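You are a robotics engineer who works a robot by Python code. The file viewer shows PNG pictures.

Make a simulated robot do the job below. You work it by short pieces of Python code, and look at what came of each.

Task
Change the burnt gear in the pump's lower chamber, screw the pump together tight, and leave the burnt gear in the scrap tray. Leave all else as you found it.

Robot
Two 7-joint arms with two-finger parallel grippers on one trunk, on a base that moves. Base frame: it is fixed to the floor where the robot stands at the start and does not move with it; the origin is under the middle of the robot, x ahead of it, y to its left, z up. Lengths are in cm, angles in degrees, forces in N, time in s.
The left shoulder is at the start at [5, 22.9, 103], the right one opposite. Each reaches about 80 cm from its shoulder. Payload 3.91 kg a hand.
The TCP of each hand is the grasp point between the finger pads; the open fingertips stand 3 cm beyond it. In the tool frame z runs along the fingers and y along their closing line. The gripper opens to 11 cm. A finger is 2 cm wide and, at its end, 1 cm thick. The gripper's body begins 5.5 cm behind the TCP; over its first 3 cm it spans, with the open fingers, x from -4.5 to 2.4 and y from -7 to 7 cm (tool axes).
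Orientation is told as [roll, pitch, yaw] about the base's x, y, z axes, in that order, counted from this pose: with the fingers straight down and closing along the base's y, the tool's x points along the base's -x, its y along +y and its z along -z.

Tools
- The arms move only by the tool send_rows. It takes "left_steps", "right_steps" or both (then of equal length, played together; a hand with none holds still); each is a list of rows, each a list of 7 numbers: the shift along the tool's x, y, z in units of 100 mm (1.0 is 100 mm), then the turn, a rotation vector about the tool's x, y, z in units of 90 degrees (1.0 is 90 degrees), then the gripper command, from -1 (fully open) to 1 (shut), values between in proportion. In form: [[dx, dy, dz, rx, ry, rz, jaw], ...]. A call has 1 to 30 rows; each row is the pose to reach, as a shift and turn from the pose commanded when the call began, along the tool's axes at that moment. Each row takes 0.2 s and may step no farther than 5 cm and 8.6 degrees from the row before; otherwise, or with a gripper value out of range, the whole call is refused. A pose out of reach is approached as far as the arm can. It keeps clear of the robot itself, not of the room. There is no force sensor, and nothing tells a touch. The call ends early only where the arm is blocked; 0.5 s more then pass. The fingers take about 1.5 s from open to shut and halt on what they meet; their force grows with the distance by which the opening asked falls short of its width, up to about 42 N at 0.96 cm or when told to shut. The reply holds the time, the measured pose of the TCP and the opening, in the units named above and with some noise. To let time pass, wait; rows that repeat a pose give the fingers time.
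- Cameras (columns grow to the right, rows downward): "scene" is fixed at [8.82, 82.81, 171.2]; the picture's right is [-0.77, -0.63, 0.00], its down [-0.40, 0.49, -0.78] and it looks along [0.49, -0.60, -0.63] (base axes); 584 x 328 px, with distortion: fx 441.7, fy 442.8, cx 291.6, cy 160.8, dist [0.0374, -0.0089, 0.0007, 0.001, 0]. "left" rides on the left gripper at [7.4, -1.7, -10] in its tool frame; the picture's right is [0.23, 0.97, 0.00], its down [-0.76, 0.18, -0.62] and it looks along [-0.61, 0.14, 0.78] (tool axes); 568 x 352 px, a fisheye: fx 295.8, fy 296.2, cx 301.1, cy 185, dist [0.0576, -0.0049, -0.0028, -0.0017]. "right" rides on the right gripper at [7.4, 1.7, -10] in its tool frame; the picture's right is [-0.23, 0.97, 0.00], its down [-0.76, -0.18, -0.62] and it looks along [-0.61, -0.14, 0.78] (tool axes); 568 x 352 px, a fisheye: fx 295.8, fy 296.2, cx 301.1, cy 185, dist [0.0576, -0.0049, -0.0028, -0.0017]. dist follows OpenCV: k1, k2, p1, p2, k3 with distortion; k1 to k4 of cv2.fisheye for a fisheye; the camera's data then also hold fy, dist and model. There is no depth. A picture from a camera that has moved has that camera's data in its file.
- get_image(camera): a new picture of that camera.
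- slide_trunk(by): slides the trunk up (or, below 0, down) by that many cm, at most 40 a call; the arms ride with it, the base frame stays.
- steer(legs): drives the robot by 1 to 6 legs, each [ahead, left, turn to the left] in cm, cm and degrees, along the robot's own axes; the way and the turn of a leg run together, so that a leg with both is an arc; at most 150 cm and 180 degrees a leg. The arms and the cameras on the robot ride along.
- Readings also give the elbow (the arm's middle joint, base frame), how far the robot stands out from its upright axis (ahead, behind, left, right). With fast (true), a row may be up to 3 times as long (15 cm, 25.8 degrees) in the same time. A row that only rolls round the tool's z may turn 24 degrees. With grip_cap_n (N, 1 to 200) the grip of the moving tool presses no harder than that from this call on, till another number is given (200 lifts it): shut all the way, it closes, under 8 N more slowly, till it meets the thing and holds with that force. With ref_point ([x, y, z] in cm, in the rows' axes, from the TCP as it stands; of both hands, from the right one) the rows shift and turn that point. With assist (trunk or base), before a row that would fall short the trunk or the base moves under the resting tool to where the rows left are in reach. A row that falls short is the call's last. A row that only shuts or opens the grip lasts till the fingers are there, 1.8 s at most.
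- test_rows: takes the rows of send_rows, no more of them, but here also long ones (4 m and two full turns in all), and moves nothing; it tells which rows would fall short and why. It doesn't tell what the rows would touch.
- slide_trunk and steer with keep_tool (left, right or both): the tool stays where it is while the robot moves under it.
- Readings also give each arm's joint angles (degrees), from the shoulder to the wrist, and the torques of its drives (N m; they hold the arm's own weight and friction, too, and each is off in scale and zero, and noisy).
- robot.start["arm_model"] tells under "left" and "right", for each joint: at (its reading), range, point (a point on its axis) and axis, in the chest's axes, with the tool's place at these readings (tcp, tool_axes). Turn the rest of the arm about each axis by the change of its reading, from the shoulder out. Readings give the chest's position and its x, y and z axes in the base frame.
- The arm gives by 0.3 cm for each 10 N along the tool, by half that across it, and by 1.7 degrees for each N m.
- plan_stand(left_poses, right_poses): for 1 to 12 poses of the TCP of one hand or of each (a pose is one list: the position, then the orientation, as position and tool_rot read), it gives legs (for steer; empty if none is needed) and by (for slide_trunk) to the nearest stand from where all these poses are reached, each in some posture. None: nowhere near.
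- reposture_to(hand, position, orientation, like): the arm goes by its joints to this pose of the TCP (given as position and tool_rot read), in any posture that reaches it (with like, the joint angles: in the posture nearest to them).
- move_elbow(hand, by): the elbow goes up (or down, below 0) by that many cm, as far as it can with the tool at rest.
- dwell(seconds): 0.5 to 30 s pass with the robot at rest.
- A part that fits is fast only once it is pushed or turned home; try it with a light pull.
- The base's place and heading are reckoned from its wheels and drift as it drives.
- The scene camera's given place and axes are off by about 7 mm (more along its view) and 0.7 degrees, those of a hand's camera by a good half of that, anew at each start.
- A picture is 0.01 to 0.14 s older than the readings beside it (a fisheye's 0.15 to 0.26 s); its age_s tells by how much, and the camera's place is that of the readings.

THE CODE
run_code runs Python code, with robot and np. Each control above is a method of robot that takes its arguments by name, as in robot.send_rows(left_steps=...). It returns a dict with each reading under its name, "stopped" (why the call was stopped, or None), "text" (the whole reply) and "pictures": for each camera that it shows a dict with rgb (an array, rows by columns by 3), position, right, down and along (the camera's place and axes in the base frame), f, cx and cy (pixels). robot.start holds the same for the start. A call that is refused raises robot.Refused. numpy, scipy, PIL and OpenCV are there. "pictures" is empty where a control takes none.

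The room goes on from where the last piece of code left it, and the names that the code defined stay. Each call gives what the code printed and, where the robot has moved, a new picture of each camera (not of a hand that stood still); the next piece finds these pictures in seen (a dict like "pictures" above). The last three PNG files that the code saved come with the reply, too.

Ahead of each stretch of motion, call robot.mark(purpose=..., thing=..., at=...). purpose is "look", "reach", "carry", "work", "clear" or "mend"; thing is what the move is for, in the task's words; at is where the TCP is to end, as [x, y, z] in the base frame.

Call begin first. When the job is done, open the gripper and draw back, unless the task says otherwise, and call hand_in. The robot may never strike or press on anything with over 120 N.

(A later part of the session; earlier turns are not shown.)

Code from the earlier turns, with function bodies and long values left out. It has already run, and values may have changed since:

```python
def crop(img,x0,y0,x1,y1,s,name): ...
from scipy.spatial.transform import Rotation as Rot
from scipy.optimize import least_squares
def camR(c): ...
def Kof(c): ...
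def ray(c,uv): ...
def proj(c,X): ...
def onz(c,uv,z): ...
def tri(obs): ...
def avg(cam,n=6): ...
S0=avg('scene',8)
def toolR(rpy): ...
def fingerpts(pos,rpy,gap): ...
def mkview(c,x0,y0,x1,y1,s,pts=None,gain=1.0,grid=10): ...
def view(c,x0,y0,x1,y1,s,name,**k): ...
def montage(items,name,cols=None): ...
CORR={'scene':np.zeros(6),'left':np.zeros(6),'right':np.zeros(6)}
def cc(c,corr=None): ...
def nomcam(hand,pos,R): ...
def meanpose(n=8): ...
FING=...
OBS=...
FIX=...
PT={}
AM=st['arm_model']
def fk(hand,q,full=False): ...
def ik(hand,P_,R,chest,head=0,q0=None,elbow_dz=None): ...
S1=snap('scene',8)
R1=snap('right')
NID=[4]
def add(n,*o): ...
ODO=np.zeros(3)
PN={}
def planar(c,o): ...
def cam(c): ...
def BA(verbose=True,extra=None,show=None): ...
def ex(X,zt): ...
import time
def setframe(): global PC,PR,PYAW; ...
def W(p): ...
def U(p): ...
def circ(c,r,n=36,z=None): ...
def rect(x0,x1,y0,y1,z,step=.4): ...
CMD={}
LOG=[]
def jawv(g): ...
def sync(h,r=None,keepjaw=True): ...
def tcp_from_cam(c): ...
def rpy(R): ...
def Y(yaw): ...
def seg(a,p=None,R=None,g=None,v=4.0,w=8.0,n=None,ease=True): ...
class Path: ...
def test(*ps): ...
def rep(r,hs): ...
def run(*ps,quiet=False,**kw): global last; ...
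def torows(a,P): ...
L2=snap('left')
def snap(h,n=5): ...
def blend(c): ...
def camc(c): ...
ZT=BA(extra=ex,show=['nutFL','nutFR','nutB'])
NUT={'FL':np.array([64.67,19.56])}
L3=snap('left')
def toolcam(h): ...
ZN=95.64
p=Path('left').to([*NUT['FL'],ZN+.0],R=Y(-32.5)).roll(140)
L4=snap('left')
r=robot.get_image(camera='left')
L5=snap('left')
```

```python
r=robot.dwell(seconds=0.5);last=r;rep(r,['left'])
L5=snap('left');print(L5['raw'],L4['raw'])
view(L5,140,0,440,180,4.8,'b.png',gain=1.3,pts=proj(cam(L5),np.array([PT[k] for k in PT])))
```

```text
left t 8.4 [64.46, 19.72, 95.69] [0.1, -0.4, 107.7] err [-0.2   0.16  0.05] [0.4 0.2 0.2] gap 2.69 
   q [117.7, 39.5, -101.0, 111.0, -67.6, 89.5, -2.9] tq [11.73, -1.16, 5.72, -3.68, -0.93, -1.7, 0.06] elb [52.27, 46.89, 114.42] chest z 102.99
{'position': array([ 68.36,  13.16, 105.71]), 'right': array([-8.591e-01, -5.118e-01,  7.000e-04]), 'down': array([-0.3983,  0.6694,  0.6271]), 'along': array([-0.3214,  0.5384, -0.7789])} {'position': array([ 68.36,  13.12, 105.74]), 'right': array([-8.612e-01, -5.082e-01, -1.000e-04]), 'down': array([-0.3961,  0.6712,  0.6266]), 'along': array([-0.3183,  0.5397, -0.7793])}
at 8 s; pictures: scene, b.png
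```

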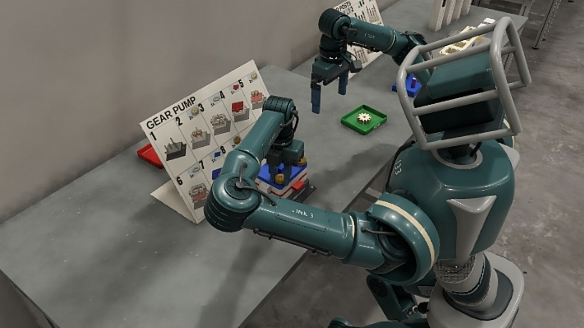

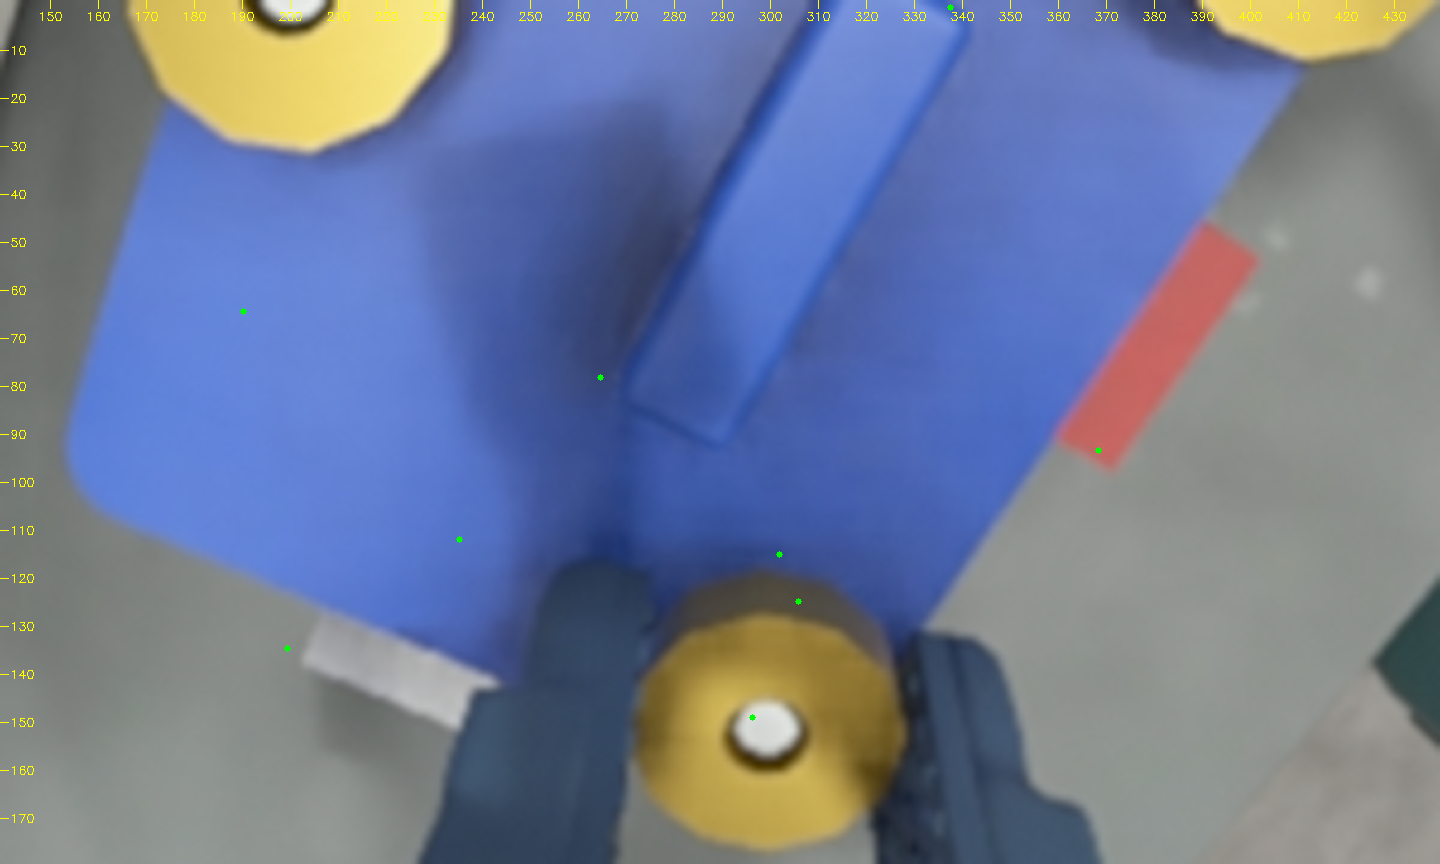

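```python
import inspect
PSIG={2:3.,3:3.,4:6.,L3['id']:12.}
def BA(verbose=True,extra=None,show=None):
    names=[n for n in OBS if len(OBS[n])>1];ids=sorted({o[0]['id'] for n in names for o in OBS[n] if 'id' in o[0]})
    X0=[PT[n] if n in PT else tri([(cam(o[0]),o[1]) for o in OBS[n]])[0] for n in names]
    x0=np.r_[CORR['scene'],CORR['left'],CORR['right'],ZT,0.96,3.0,ODO,np.ravel([PN.get(i,np.zeros(6)) for i in ids]),np.ravel(X0)]
    k0=24+6*len(ids);SG=np.array([np.array([.06,.06,.06,.04,.04,.04])*PSIG.get(i,1.) for i in ids])
    per={}
    for j,n in enumerate(names):
        for o in OBS[n]: per.setdefault(id(o[0]),[o[0],[],[],[]]);e=per[id(o[0])];e[1].append(j);e[2].append(o[1]);e[3].append(o[2] if len(o)>2 else .5)
    tj=[j for j,n in enumerate(names) if n.startswith('t_')]
    FP=np.array([f_[1] for f_ in FIX]);FU=np.array([f_[2] for f_ in FIX])
    def f(x,det=False):
        C={'scene':x[:6],'left':x[6:12],'right':x[12:18]}; zt,hw,tz=x[18:21];od=x[21:24];N=dict(zip(ids,x[24:k0].reshape(-1,6)));XX=x[k0:].reshape(-1,3)
        r=[C['scene']/[.8,.8,.8,.9,.9,1.3],C['left']/.4,C['right']/.4,[(hw-.97)/.05,(tz-3)/.1],od/.5,(x[24:k0].reshape(-1,6)/SG).ravel()]; D={n:[] for n in names}
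        for h in FING:
            c=cc(nomcam(h,[0,0,0],np.eye(3)),C[h])
            e=proj(c,[[sx*hw,sy*5.5,tz] for (sx,sy),uv in FING[h]])-[uv for _,uv in FING[h]]; r.append(e.ravel()/1.); D['fing'+h]=[e]
        Rz=Rot.from_euler('z',od[2],degrees=True).as_matrix();ctr=np.array([60,10,0.])
        e=proj(cc(S0,C['scene']),(FP-ctr)@Rz.T+ctr+[od[0],od[1],0])-FU; r.append(e.ravel()/1.); D['fix']=[e]
        for c,js,uv,sg in per.values():
            k=cc(c,C[c['name']]+N.get(c.get('id'),0))
            if c.get('stand')==0: k=planar(k,od)
            e=proj(k,XX[js])-np.array(uv);r.append((e/np.array(sg)[:,None]).ravel())
            if det:
                for j,ee in zip(js,e): D[names[j]].append(ee)
        r.append((XX[tj,2]-zt)/.05)
        X=dict(zip(names,XX))
        if extra: r.append(extra(X,zt))
        return (np.concatenate(r),D,C,X,x[18:21],od,N) if det else np.concatenate(r)
    s=least_squares(f,x0,loss='soft_l1',f_scale=2,max_nfev=15)
    r,D,C,X,e,od,N=f(s.x,True)
    for k in C: CORR[k]=C[k].copy()
    PT.update({k:v.copy() for k,v in X.items()});ODO[:]=od;PN.update({k:v.copy() for k,v in N.items()})
    cov=np.linalg.pinv(s.jac.T@s.jac);sd=np.sqrt(np.diag(cov))
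    if verbose:
        for i,k in enumerate(C): print(k,C[k].round(2),sd[6*i:6*i+6].round(2))
        print('table,hw,tz',e.round(2),'odo',od.round(2),'cost',round(s.cost,1))
        for k in D:
            if show is None or k in show or np.abs(D[k]).max()>1.5: print(k,(X[k].round(2).tolist(),sd[k0+3*names.index(k):][:3].round(2).tolist()) if k in X else '',np.round(D[k],1).tolist())
    return e[0]
def blend(c,wc=0.):
    h=c['name'];a=nomcam(h,c['cmd']['p'],c['cmd']['R']);b=nomcam(h,*c['read'])
    c['position']=wc*a['position']+(1-wc)*(.5*b['position']+.5*c['raw']['position'])
    for k in ('right','down','along'): c[k]=.5*b[k]+.5*c['raw'][k]
blend(L5);blend(L3)
add('nutFL',(L5,(299.3,151.9)),(L3,(299.2,152.3)));add('hBL',(L5,(269,82.8)),(L3,(283.8,209)));add('hFL',(L5,(289.8,92.5)),(R1,(502.7,48.3)),(L3,(273.5,198)),(L2,(289.7,172.3)));add('hFR',(L5,(341.7,6.3)))
add('earLB',(L5,(202.3,137.8)),(L3,(381.7,166.3)));add('tabL',(L5,(371.3,98)),(L3,(228,92)));add('tabR',(L5,(401.7,53.7)),(L2,(205.7,125)),(L3,(188.3,118.3)))
add('screwFL',(L3,(321.7,39.7)));add('screwFR',(L3,(173.5,126)))
add('t_a',(L5,(424.5,58.7)),(L2,(182.8,58.6)),(L3,(177.4,32.8)),(S1,(319.5,209)));add('t_b',(L5,(405.3,49)),(L2,(200.3,69.2)),(L3,(193.5,49.6)),(S1,(313.2,207)))
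ZT=BA(extra=ex,show=['nutFL','nutFR','nutB','fingleft','fingright']);setframe();print(PC,PYAW);print({k:v.round(2).tolist() for k,v in PN.items()})
for z in (1.8,1.87,1.95): print(onz(toolcam('left'),(299.2,152.3),z).round(2))
```

```text
scene [-1.36  0.16 -0.3  -0.5   0.61 -0.32] [0.23 0.24 0.23 0.5  0.46 0.44]
left [ 0.15  0.26  0.16  0.03  0.15 -0.28] [0.17 0.16 0.14 0.05 0.08 0.09]
right [-0.2  -0.24  0.31  0.6   0.03  0.04] [0.19 0.17 0.14 0.06 0.08 0.1 ]
table,hw,tz [81.76  0.96  3.  ] odo [-0.1   0.05 -0.14] cost 43.7
nutFL ([64.46, 19.69, 93.8], [0.05, 0.06, 0.12]) [[0.2, 0.3], [-0.1, 0.9], [0.4, -0.1], [-0.3, 0.2], [-0.1, -0.4], [0.2, 0.2]]
nutFR ([64.89, 10.5, 93.82], [0.07, 0.07, 0.13]) [[-0.1, 0.0], [-0.2, 0.4]]
nutB ([71.45, 15.4, 93.81], [0.07, 0.06, 0.12]) [[-0.1, -0.2], [-0.0, 0.4], [0.3, 0.3], [0.0, -0.0]]
fingleft  [[[-0.3, 0.2], [-0.3, 0.0], [0.7, 1.7], [0.7, 0.9]]]
fingright  [[[-0.5, -0.7], [-0.3, -0.5], [0.1, 0.3], [0.4, 0.4]]]
[68.06228359 15.24634677  0.        ] 2.691466631184471
{0: [0.03, -0.01, 0.01, -0.01, -0.01, -0.02], 1: [-0.02, 0.0, 0.03, 0.02, 0.02, 0.01], 2: [0.07, 0.09, 0.06, 0.06, -0.17, -0.12], 3: [0.1, -0.02, -0.05, 0.0, -0.02, -0.12], 4: [-0.13, 0.12, -0.23, -0.0, -0.2, -0.02], 5: [-0.04, -1.0, 0.83, 0.35, -0.16, -0.01], 8: [0.01, -0.01, 0.0, -0.02, -0.03, -0.01]}
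[0.07 0.02 1.8 ]
[0.03 0.03 1.87]
[-0.02  0.04  1.95]
at 8 s; pictures: none, as the robot has not moved
```

```python
def jac(h,q):
    m=AM[h];R=np.eye(3);t=np.zeros(3);pts=[];ax=[];Ts=[]
    for i in range(7):
        p=np.array(m['point'][i]);a=np.array(m['axis'][i]);a=a/np.linalg.norm(a)
        pts.append(R@p+t);ax.append(R@a)
        Ri=Rot.from_rotvec(a*np.radians(q[i]-m['at'][i])).as_matrix();t=t+R@(p-Ri@p);R=R@Ri
    return np.array(pts),np.array(ax),R@np.array(m['tcp'])+t,R@np.array(m['tool_axes']).T
def latF(h,r=None,dz=2.3):
    r=r or last;pts,ax,P_,T=jac(h,r[h+'_joint angles']);c=P_+T[:,2]*dz
    J=np.array([np.cross(ax[i],(c-pts[i])/100) for i in (4,5)]);tq=np.array(r[h+'_joint torques'])[4:6]
    return -np.linalg.solve(J[:,:2],tq)
for h,c,r in LOG: print(c['p'].round(2),rpy(c['R']).round(0),latF(h,r).round(1),(jac(h,r[h+'_joint angles'])[2]+[24.8,6,r['chest position'][2]]).round(2),r[h+'_position'],r['chest position'])
print(latF('left'))
```

```text
[64.72 19.64 98.3 ] [  0.   0. -55.] [ 0.8 -0.3] [64.72 19.67 98.18] [64.67, 19.62, 98.24] [24.8, 5.89, 102.81]
[64.67 19.56 95.72] [  0.   0. -42.] [-0.5 -1.2] [64.64 19.58 95.61] [64.59, 19.52, 95.63] [24.8, 5.89, 102.8]
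[64.61 19.53 95.64] [  0.   0. -38.] [0.3 0.1] [64.63 19.61 95.57] [64.6, 19.52, 95.63] [24.81, 5.9, 102.8]
[64.66 19.56 95.64] [  0.   0. 107.] [-5.6  6.2] [64.55 19.72 95.7 ] [64.46, 19.72, 95.69] [24.74, 6.06, 102.99]
[-6.91041246  5.91727397]
at 8 s; pictures: none, as the robot has not moved
```

```python
def settle(h=None):
    global last
    last=robot.dwell(seconds=0.5)
def snap(h,n=4):
    c=avg(h,n);c['name']=h
    if h!='scene':
        c['id']=NID[0];NID[0]+=1;c['cmd']=dict(CMD[h]);c['raw']={k:c[k].copy() for k in ('position','right','down','along')}
        c['read']=(np.array(last[h+'_position']),toolR(last[h+'_tool_rot']));blend(c,.3)
    return c
NUT['FL']=np.array([64.57,19.61])
p=Path('left').to([*NUT['FL'],ZN+.08],R=Y(115)).roll(150)
run(p);settle();print(latF('left'))
L6=snap('left')
montage([(c,265,115,335,185,7,dict(gain=1.4)) for c in (L3,L5,L6)],'a.png')
```

```text
left t 10.4 [64.55, 19.5, 95.74] [0.0, -0.4, -95.1] err [-0.02 -0.11  0.02] [-0.4  0.  -0.1] gap 2.69 
   q [134.6, 34.4, -121.4, 111.0, -56.7, 75.8, 147.5] tq [11.01, -0.22, 3.11, -4.84, -0.69, 0.26, 0.03] elb [49.59, 44.63, 121.01] chest z 103.01
[-3.52523875 -3.18096411]
at 11 s; pictures: scene, left, a.png
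```

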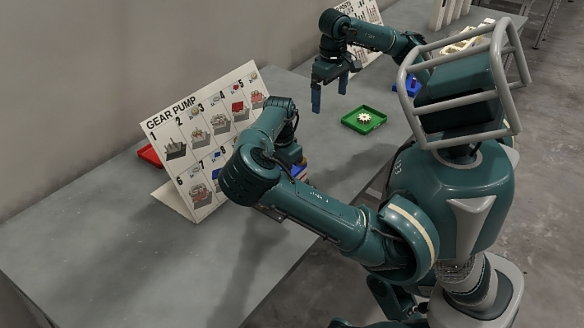

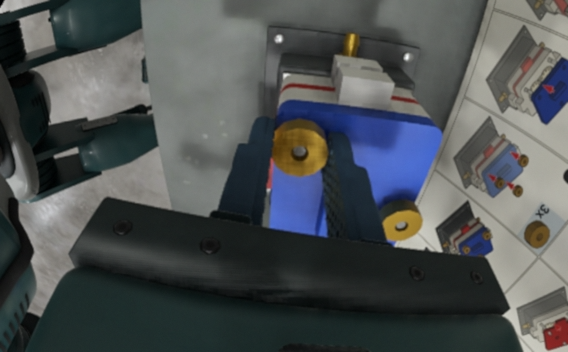

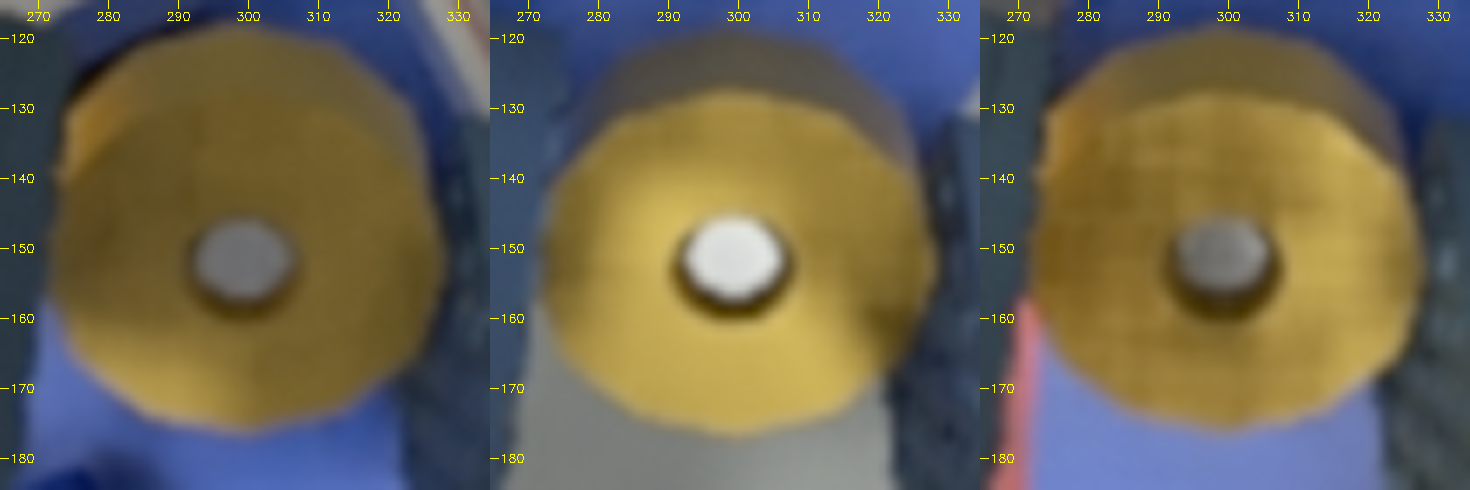

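```python
p=Path('left').to([64.54,19.57,ZN+.38],R=Y(280),n=2)
run(p);settle();print(latF('left'));rep(last,['left'])
L7=snap('left')
montage([(c,265,115,335,185,7,dict(gain=1.4)) for c in (L5,L6,L7)],'a.png')
```

```text
left t 11.7 [64.58, 19.5, 95.75] [0.0, -0.4, -79.9] err [ 0.04 -0.07 -0.27] [-0.4 -0.1  0.1] gap 2.69 
   q [136.4, 33.4, -123.6, 111.0, -55.3, 74.5, 161.4] tq [13.23, -0.49, 4.91, -4.84, -0.4, 0.37, 0.0] elb [48.87, 44.65, 121.64] chest z 103.01
[-0.56372214 -2.8254292 ]
left t 12.2 [64.58, 19.5, 95.75] [0.0, -0.4, -79.9] err [ 0.04 -0.07 -0.27] [-0.4 -0.1  0.1] gap 2.69 
   q [136.4, 33.4, -123.6, 111.0, -55.3, 74.4, 161.4] tq [12.62, 0.08, 4.89, -5.06, -0.38, 0.47, -0.01] elb [48.87, 44.65, 121.64] chest z 103.02
at 12 s; pictures: scene, left, a.png
```

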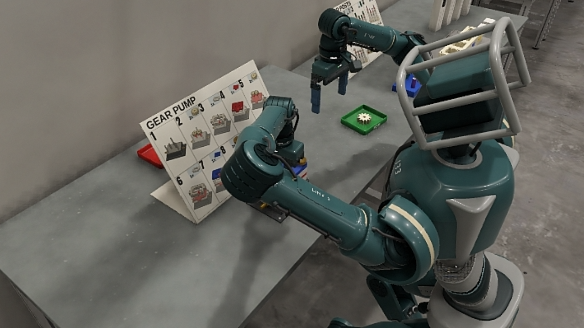

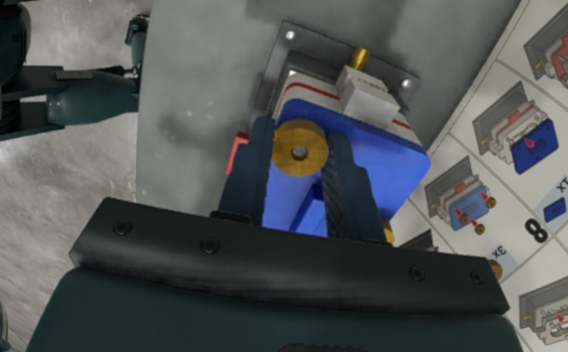

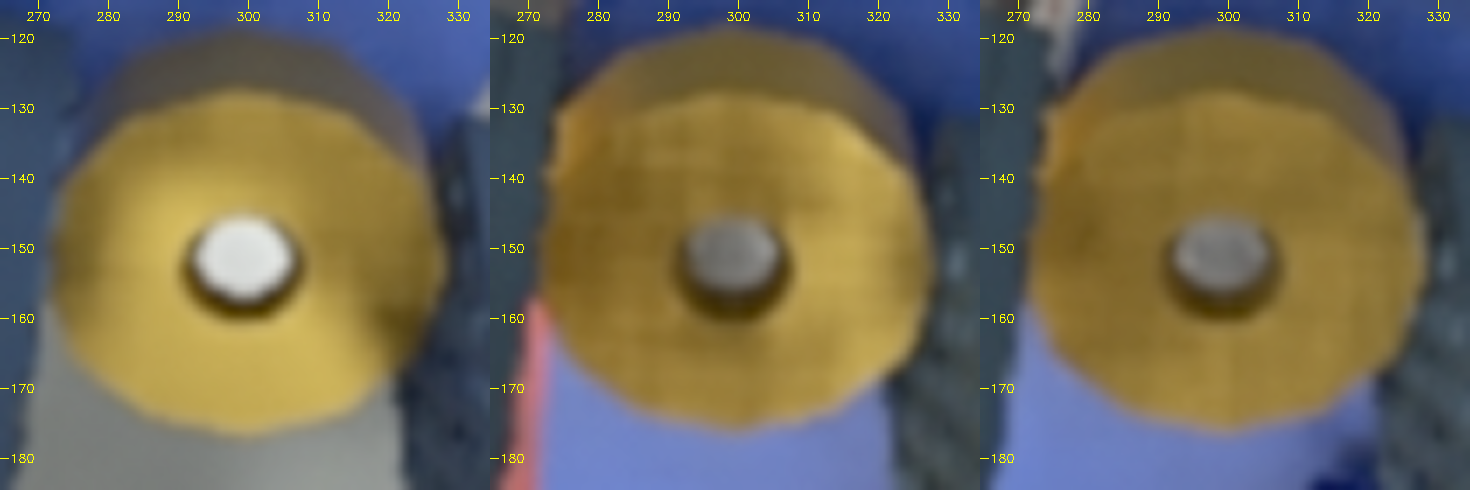

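```python
def yawof(h): return rpy(CMD[h]['R'])[2]
def back(h,xy,z,deg,g=3.35):
    p=Path(h).grip(g).to([xy[0],xy[1],z],n=1).roll(deg);return run(p,quiet=True)
def zerr(h): return last[h+'_position'][2]-CMD[h]['p'][2]
TURN={'FL':322.5};NUT['FL']=np.array([64.55,19.60])
def unstroke(name,z,h='left',pull=.3):
    p=Path(h).grip(0).roll(324,w=23.5);p.to(p.e[0]+[0,0,.1+pull],R=p.e[1]@Rot.from_euler('z',-6,degrees=True).as_matrix(),n=1)
    run(p,quiet=True);TURN[name]+=330
    print(name,'turned',TURN[name],'z',last[h+'_position'],'zerr',round(zerr(h),2),'gap',last[h+'_finger_gap'],'F',latF(h).round(1),'q7',last[h+'_joint angles'][6],'t7',last[h+'_joint torques'][6],'elb',last[h+'_elbow'][2])
z=ZN+.1
back('left',NUT['FL'],z,-330);rep(last,['left'])
unstroke('FL',z)
L8=snap('left')
montage([(c,265,115,335,185,7,dict(gain=1.4)) for c in (L5,L7,L8)],'a.png')
```

```text
left t 16.2 [64.77, 19.65, 95.83] [-0.3, -0.2, -50.2] err [0.22 0.05 0.09] [-0.3  0.1 -0.2] gap 3.37 
   q [105.3, 40.2, -85.8, 110.9, -73.8, 98.6, -157.6] tq [12.04, -0.22, 5.21, -1.29, -0.02, -0.05, -0.1] elb [54.0, 47.15, 109.62] chest z 103.0
FL turned 652.5 z [64.66, 19.72, 95.87] zerr -0.27 gap 2.47 F [-2.5 -0.3] q7 161.7 t7 0.01 elb 121.43
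at 20 s; pictures: scene, a.png
```

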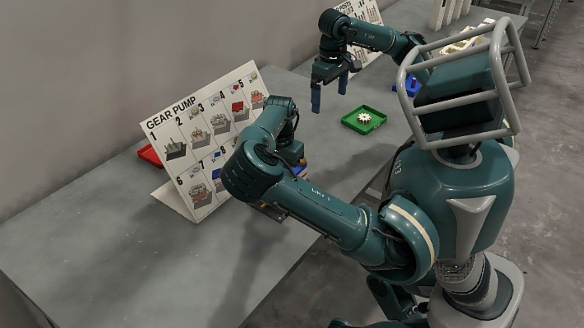

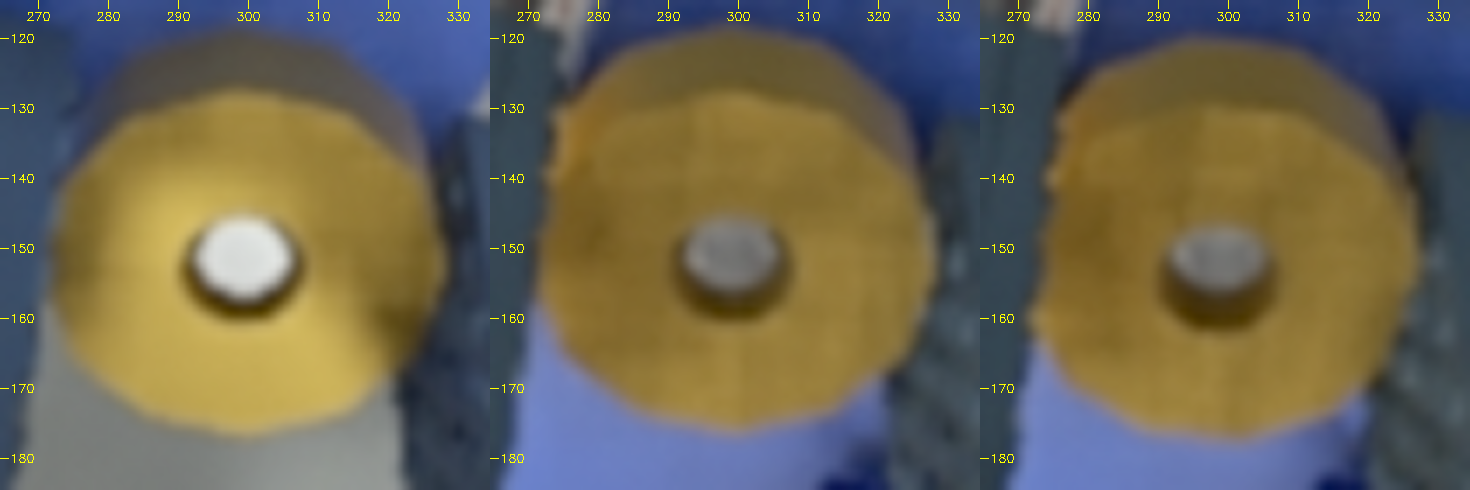

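```python
def fkp(h,r=None): return jac(h,(r or last)[h+'_joint angles'])[2]+np.array([24.8,5.98,103.0])
z=ZN+.2
back('left',NUT['FL'],z,-330)
unstroke('FL',z)
for h,c,r in LOG: print(c['p'].round(2),rpy(c['R'])[2].round(0),(fkp(h,r)-c['p']).round(2),(np.array(r[h+'_position'])-c['p']).round(2),r['chest position'],r[h+'_joint torques'][:4])
L9=snap('left')
montage([(c,265,115,335,185,7,dict(gain=1.4)) for c in (L7,L8,L9)],'a.png')
```

```text
FL turned 982.5 z [64.66, 19.55, 96.01] zerr -0.23 gap 2.63 F [-1.4  1.5] q7 162.0 t7 0.0 elb 121.23
[64.72 19.64 98.3 ] -55.0 [-0.    0.01  0.07] [-0.05 -0.02 -0.06] [24.8, 5.89, 102.81] [12.24, 0.0, 5.25, -1.8]
[64.67 19.56 95.72] -42.0 [-0.03  0.    0.09] [-0.08 -0.04 -0.09] [24.8, 5.89, 102.8] [11.65, -0.66, 5.16, -1.8]
[64.61 19.53 95.64] -38.0 [0.02 0.06 0.13] [-0.01 -0.01 -0.01] [24.81, 5.9, 102.8] [11.8, -0.33, 4.88, -1.56]
[64.66 19.56 95.64] 107.0 [-0.11  0.14  0.07] [-0.2   0.16  0.05] [24.74, 6.06, 102.99] [11.86, -2.37, 5.73, -4.06]
[64.57 19.61 95.72] -95.0 [ 0.01 -0.04  0.11] [-0.02 -0.11  0.02] [24.82, 5.87, 103.01] [11.01, -0.22, 3.11, -4.84]
[64.54 19.57 96.02] -80.0 [ 0.01  0.02 -0.16] [ 0.04 -0.07 -0.27] [24.86, 5.88, 103.01] [13.23, -0.49, 4.91, -4.84]
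[64.55 19.6  95.74] -50.0 [0.06 0.11 0.13] [0.22 0.05 0.09] [24.85, 5.9, 103.0] [12.04, -0.22, 5.21, -1.29]
[64.55 19.6  96.14] -80.0 [ 0.01  0.06 -0.26] [ 0.11  0.12 -0.27] [24.85, 5.9, 103.05] [12.82, -0.81, 5.22, -5.41]
[64.55 19.6  95.84] -50.0 [ 0.03  0.09 -0.02] [0.11 0.09 0.  ] [24.82, 6.02, 103.2] [11.44, 0.02, 5.38, -1.43]
[64.55 19.6  96.24] -80.0 [-0.01  0.04 -0.21] [ 0.11 -0.05 -0.23] [24.8, 6.05, 102.88] [13.38, -1.32, 5.67, -5.1]
at 28 s; pictures: scene, a.png
```

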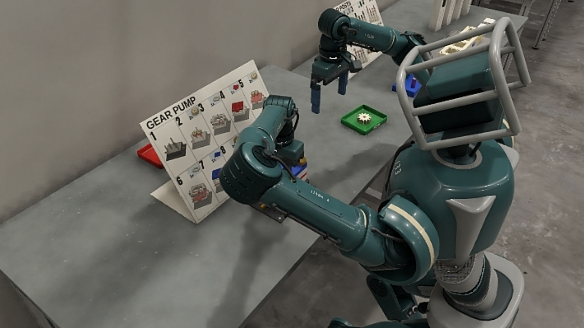

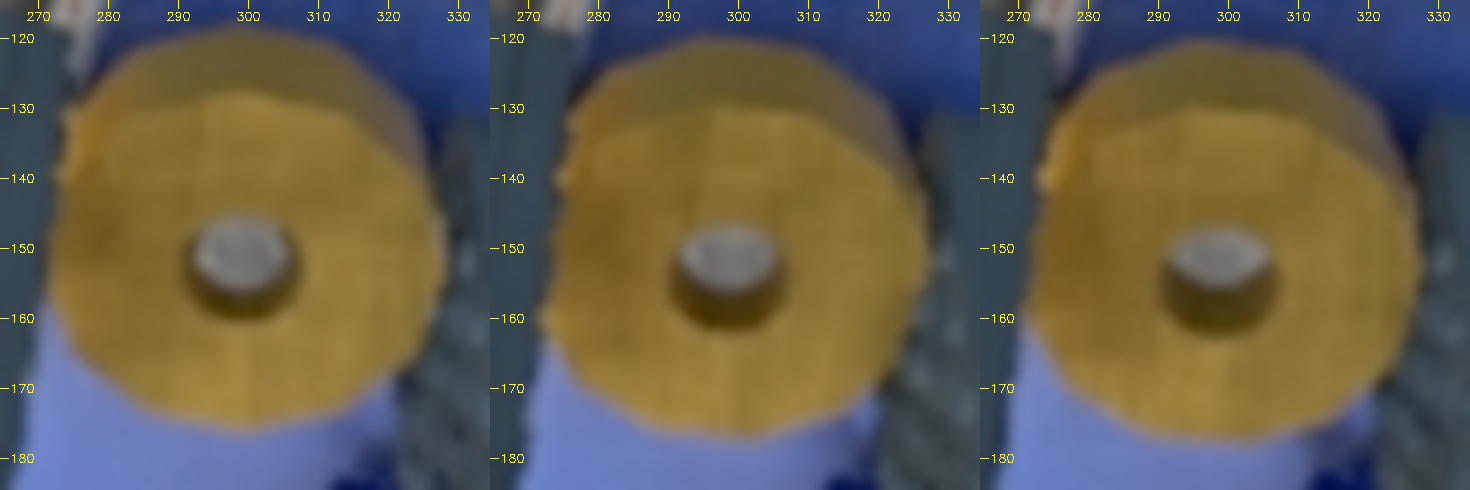

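```python
PITCH=.15
def unstroke(name,h='left',pull=.35,deg=330):
    p=Path(h).grip(0).roll(deg-6,w=23.5);p.to(p.e[0]+[0,0,PITCH*deg/360+pull],R=p.e[1]@Rot.from_euler('z',-6,degrees=True).as_matrix(),n=1)
    run(p,quiet=True);TURN[name]+=deg;e=(fkp(h)-CMD[h]['p'])[2]
    print(name,'turned',TURN[name],'z',last[h+'_position'],'zerr',round(zerr(h),2),'fk',round(e,2),'gap',last[h+'_finger_gap'],'F',latF(h).round(1),'q7',last[h+'_joint angles'][6],'tq',last[h+'_joint torques'])
    return (e-.08+zerr(h))/2>-.17
ims=[L9]
for k in range(2):
    back('left',NUT['FL'],ZN+PITCH*TURN['FL']/360-.05,-330)
    free=unstroke('FL');ims.append(snap('left'))
    if free: break
print(free)
montage([(c,265,115,335,185,7,dict(gain=1.4)) for c in ims],'a.png')
```

```text
FL turned 1312.5 z [64.66, 19.56, 96.16] zerr -0.33 fk -0.3 gap 2.68 F [-0.4 -1.8] q7 161.7 tq [13.22, -0.48, 5.29, -5.14, -0.25, 0.3, -0.08]
FL turned 1642.5 z [64.59, 19.59, 96.48] zerr -0.14 fk 0.09 gap 2.5 F [ 0.1 -0.5] q7 161.9 tq [10.44, -1.03, 4.66, -3.79, -0.03, 0.1, -0.06]
True
at 44 s; pictures: scene, left, a.png
```

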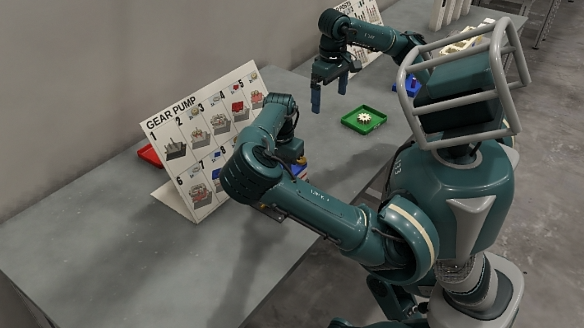

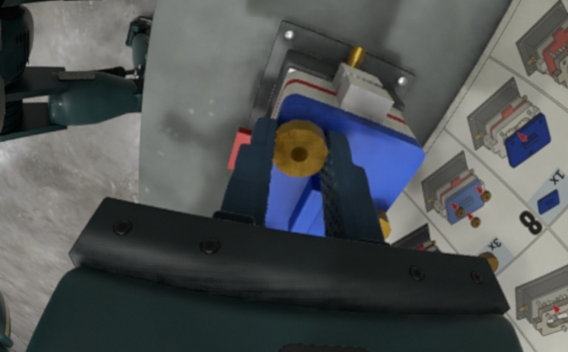

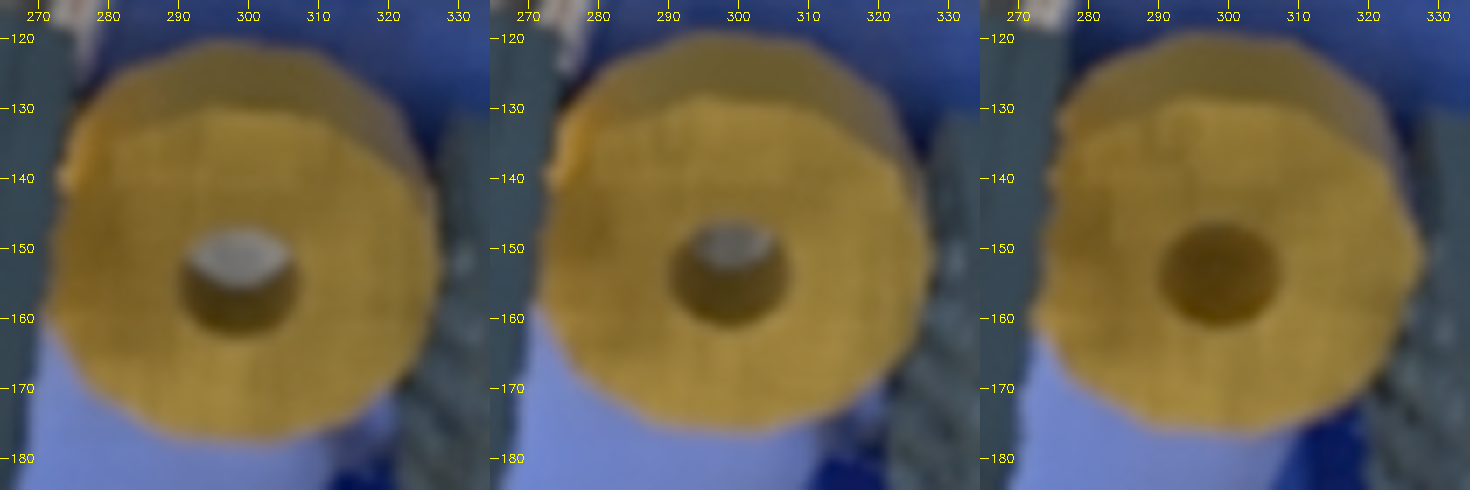

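```python
PARK={'FL':np.array([58.,39.5]),'FR':np.array([58.,34.7]),'B':np.array([58.,29.9])}
robot.mark(purpose='carry',thing='front left nut of the pump',at=[*PARK['FL'],85.1])
a=CMD['left']['p']
p=Path('left').curve([[a[0],a[1],100.5],[60,34,98],[*PARK['FL'],91],[*PARK['FL'],86.5]],R=Y(270),r=2.5)
test(p);run(p);settle()
L10=snap('left');S2=snap('scene',6)
view(S2,170,150,330,290,8,'a.png',gain=1.2);view(L10,200,60,400,220,5,'b.png',gain=1.2)
```

```text
every row is in reach
left t 47.1 [58.0, 39.58, 86.52] [-0.3, 0.0, -90.1] err [0.   0.08 0.02] [ 0.   0.3 -0.1] gap 2.5 
   q [125.8, 81.9, -123.0, 128.2, -84.6, 89.2, 134.9] tq [7.26, -3.96, 4.88, -0.36, 0.08, 0.11, 0.01] elb [35.26, 59.34, 105.51] chest z 103.15
at 48 s; pictures: scene, left, a.png, b.png
```

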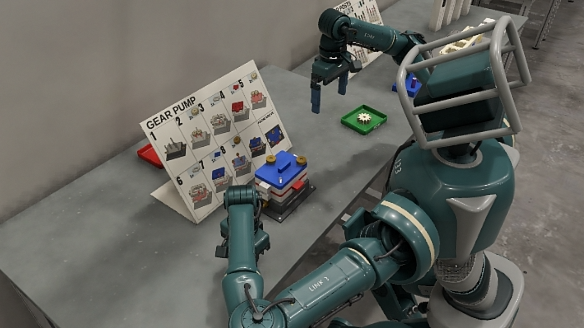

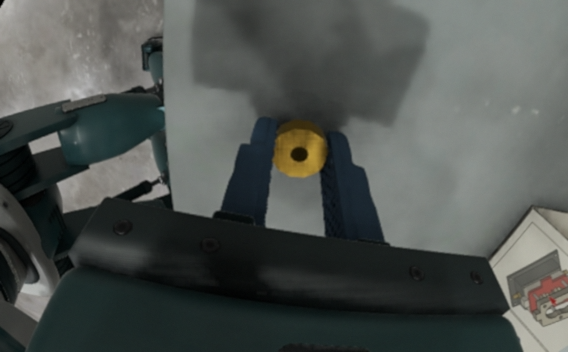

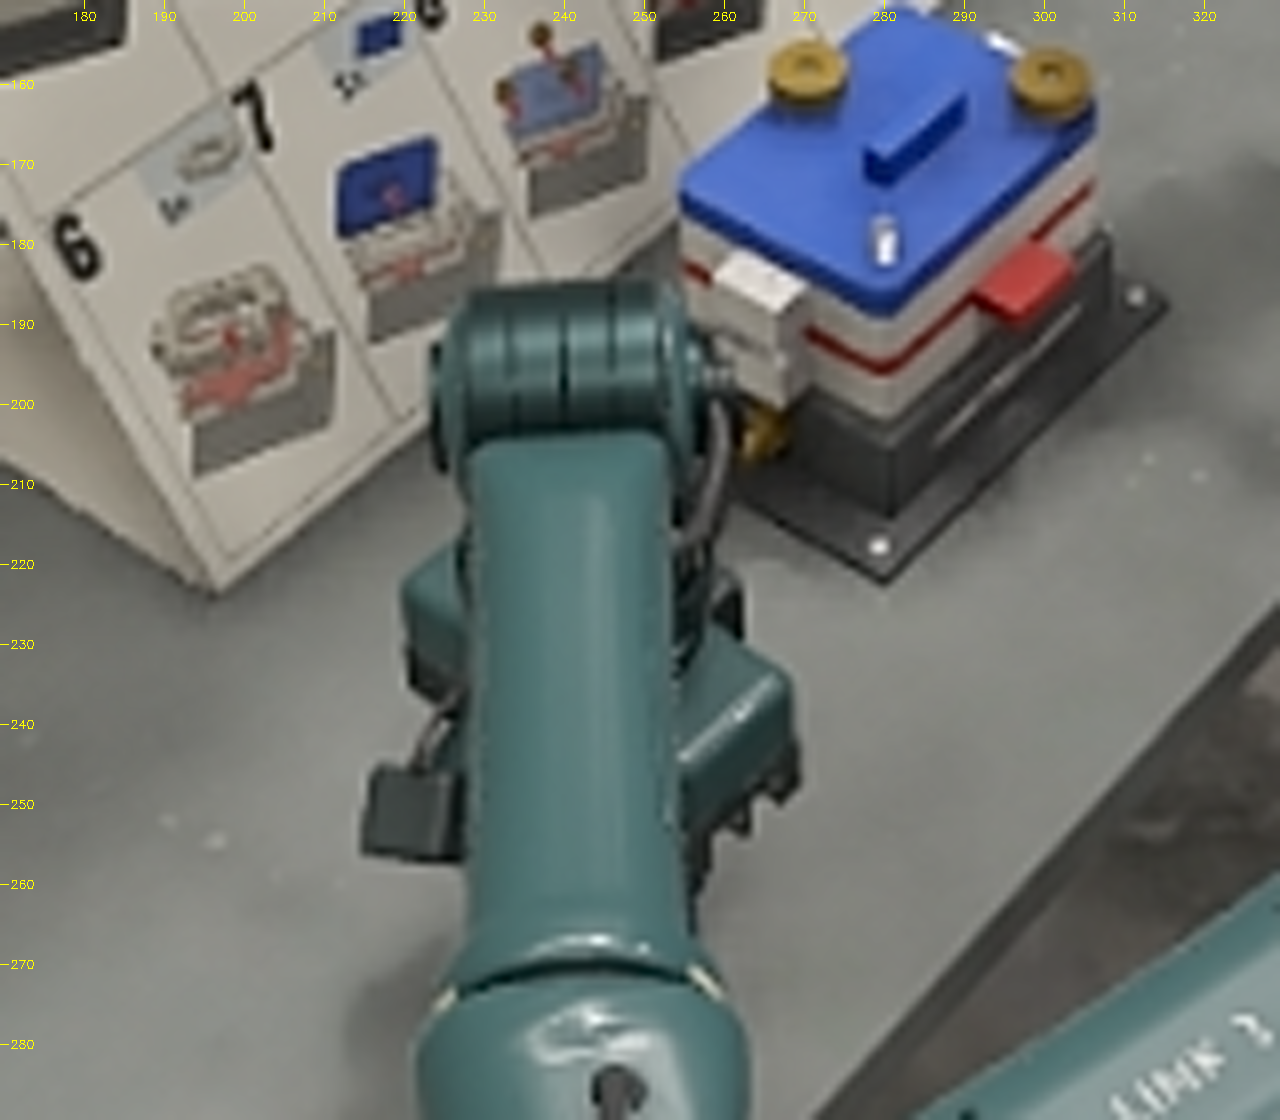

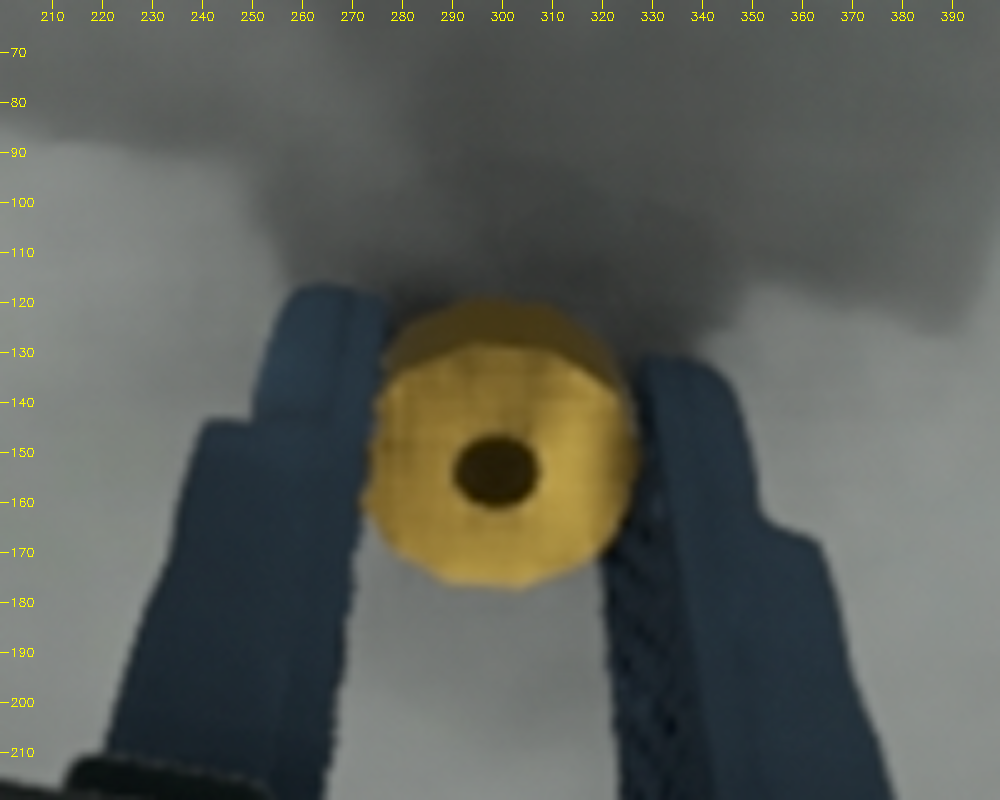

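```python
for z in (92.0,92.2,92.4): print(z,proj(cam(S2),[*PT['nutFL'][:2],z]).round(1))
print((fkp('left')-CMD['left']['p']).round(2),last['left_joint torques'])
run(Path('left').to([*PARK['FL'],85.4],n=1).to([*PARK['FL'],85.03],n=1));print((fkp('left')-CMD['left']['p']).round(2))
```

```text
92.0 [280.2 182.4]
92.2 [280.1 181.8]
92.4 [280.1 181.3]
[-0.07  0.08 -0.16] [6.84, -4.87, 4.96, -0.75, 0.02, 0.06, -0.02]
left t 48.2 [58.15, 39.44, 85.06] [-0.3, 0.0, -90.0] err [ 0.15 -0.06  0.03] [0.  0.3 0. ] gap 2.5 
   q [123.7, 81.6, -123.9, 128.3, -86.5, 86.8, 135.2] tq [6.67, -4.53, 4.86, -0.71, 0.0, -0.01, 0.01] elb [35.65, 59.14, 105.73] chest z 103.15
[ 0.04 -0.06 -0.12]
at 48 s; pictures: scene, left
```

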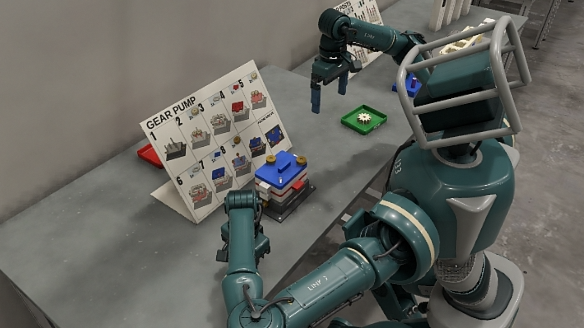

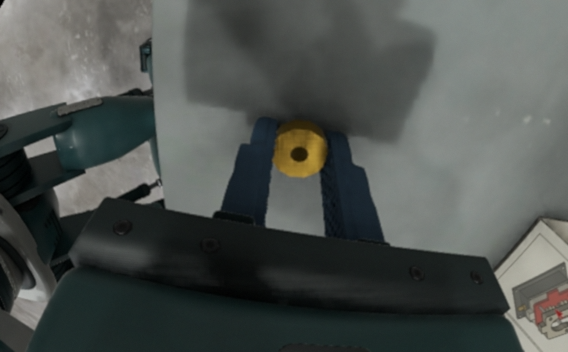

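```python
run(Path('left').to([*PARK['FL'],84.86],n=1));print((fkp('left')-CMD['left']['p']).round(2))
```

```text
left t 48.6 [58.17, 39.44, 85.03] [-0.2, 0.0, -90.0] err [ 0.17 -0.06  0.17] [0.  0.2 0. ] gap 2.5 
   q [123.6, 81.7, -123.9, 128.2, -86.6, 86.7, 135.2] tq [5.56, -3.9, 4.31, -0.59, 0.02, -0.01, -0.04] elb [35.65, 59.14, 105.73] chest z 103.15
[ 0.08  0.01 -0.  ]
at 49 s; pictures: scene
```

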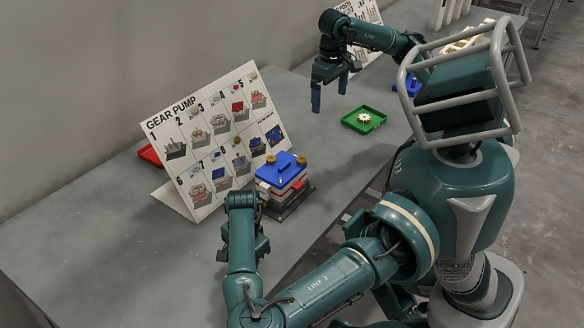

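```python
ZPN=85.01
NUT['FR']=NUT['FL']+(PT['nutFR']-PT['nutFL'])[:2];NUT['B']=NUT['FL']+(PT['nutB']-PT['nutFL'])[:2];print(NUT)
robot.mark(purpose='clear',thing='front left nut of the pump',at=[*PARK['FL'],88])
run(Path('left').grip(3.7).by([0,0,2.5],n=1),quiet=True)
robot.mark(purpose='reach',thing='front right nut of the pump',at=[*NUT['FR'],ZN])
p=Path('left').curve([[58.5,37,97],[63,20,100.5],[*NUT['FR'],100.5],[*NUT['FR'],97.8]],R=-325,g=3.4,w=23,r=5,t0=.08,t1=.95)
print(len(p.P));test(p);run(p,fast=True);settle()
L11=snap('left')
view(L11,200,50,400,220,6,'a.png',gain=1.2,pts=proj(camc(L11),circ([*NUT['FR'],93.8],1.4)))
```

```text
{'FL': array([64.55, 19.6 ]), 'FR': array([64.98222925, 10.40549866]), 'B': array([71.54240959, 15.31004983])}
17
every row is in reach
left t 53.7 [65.09, 10.32, 97.94] [-0.3, 0.0, -55.2] err [ 0.11 -0.09  0.14] [-0.2  0.2 -0.2] gap 3.41 
   q [105.5, 22.9, -83.2, 100.4, -73.2, 99.7, -155.3] tq [12.61, 0.34, 5.08, -1.42, -0.02, -0.08, 0.04] elb [57.9, 39.16, 111.29] chest z 103.1
at 54 s; pictures: scene, left, a.png
```

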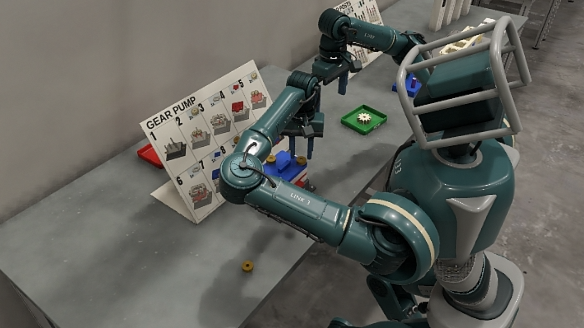

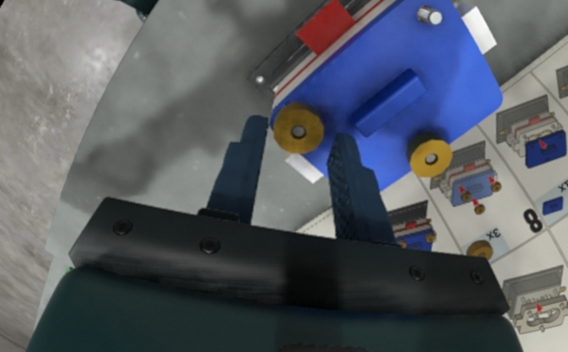

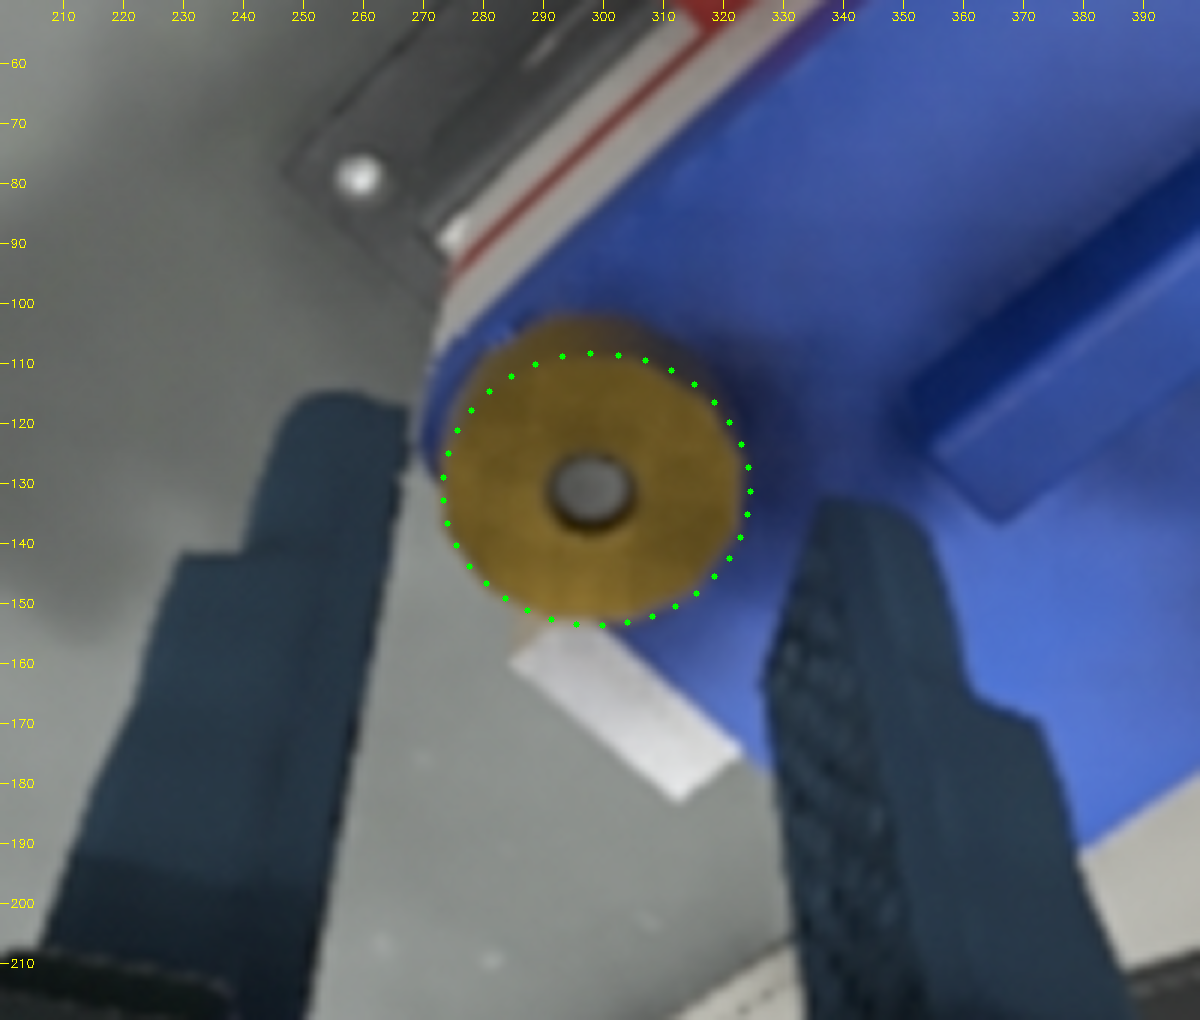

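```python
def unscrew(name,y0,y1,h='left'):
    xy=NUT[name];TURN[name]=0
    run(Path(h).to([*xy,ZN],R=Y(y0),v=1.1),quiet=True)
    robot.mark(purpose='work',thing=NAME[name],at=[*xy,ZN+.7])
    unstroke(name,pull=0,deg=y1-y0)
    for k in range(5):
        back(h,xy,ZN+PITCH*TURN[name]/360-.05,-330)
        free=unstroke(name,pull=.35 if k>=3 else 0)
        if k>=3 and free: return True
    return False
NAME={'FL':'front left nut of the pump','FR':'front right nut of the pump','B':'back nut of the pump'}
NUT['FR']=np.array([64.95,10.41])
print(unscrew('FR',-42.3,275))
L12=snap('left');montage([(c,265,115,335,185,7,dict(gain=1.4)) for c in (L10,L12)],'a.png')
```

```text
STOPPED stopped in row 10 (right hand): the arm was blocked; the commanded pose is now the measured one
time: 57.7
left_position: [64.7, 9.5, 96.01]
left_tool_rot: [-14.0, 0.8, 112.0]
left_finger_gap: 2.63
left_joint angles: [123.1, 19.6, -103.0, 109.1, -74.5, 82.9, 17.6]
left_joint torques: [8.2, 0.09, 2.72, 0.88, 2.1, 1.24, 0.08]
left_elbow: [55.14, 37.53, 118.84]
right_position: [67.45, -1.85, 108.77]
right_tool_rot: [2.3, -2.2, -7.3]
right_finger_gap: 11.01
right_joint angles: [111.7, 23.3, -72.8, 88.2, -70.8, 112.6, -100.9]
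right_joint torques: [12.5, 0.89, 5.44, -1.27, 0.0, -0.09, 0.02]
right_elbow: [56.45, -27.58, 114.17]
left joints allow a turn about the tool's z of: [190.0, -190.0]
trunk travel left (down, up): [-25.1, 25.2]
robot x, y, heading: [24.6, 5.92, 0.1]
stands out: [47.0, 29.5, 37.3, 40.2]
chest position: [24.91, 6.02, 103.11]
chest axes: [[1.0, -0.0025, -0.0011], [0.0025, 1.0, -0.0002], [0.0011, 0.0002, 1.0]]
stopped in row 10 (right hand): the arm was blocked; the commanded pose is now the measured one
Traceback (most recent call last):
  File "code37", line 14, in <module>
    print(unscrew('FR',-42.3,275))
          ~~~~~~~^^^^^^^^^^^^^^^^
  File "code37", line 6, in unscrew
    unstroke(name,pull=0,deg=y1-y0)
    ~~~~~~~~^^^^^^^^^^^^^^^^^^^^^^^
  File "code32", line 5, in unstroke
    run(p,quiet=True);TURN[name]+=deg;e=(fkp(h)-CMD[h]['p'])[2]
    ~~~^^^^^^^^^^^^^^
  File "code16", line 76, in run
    print('STOPPED',r['stopped']);print(r['text']);raise RuntimeError('stopped')
                                                   ^^^^^^^^^^^^^^^^^^^^^^^^^^^^^
RuntimeError: stopped
at 58 s; pictures: scene, right, left
```

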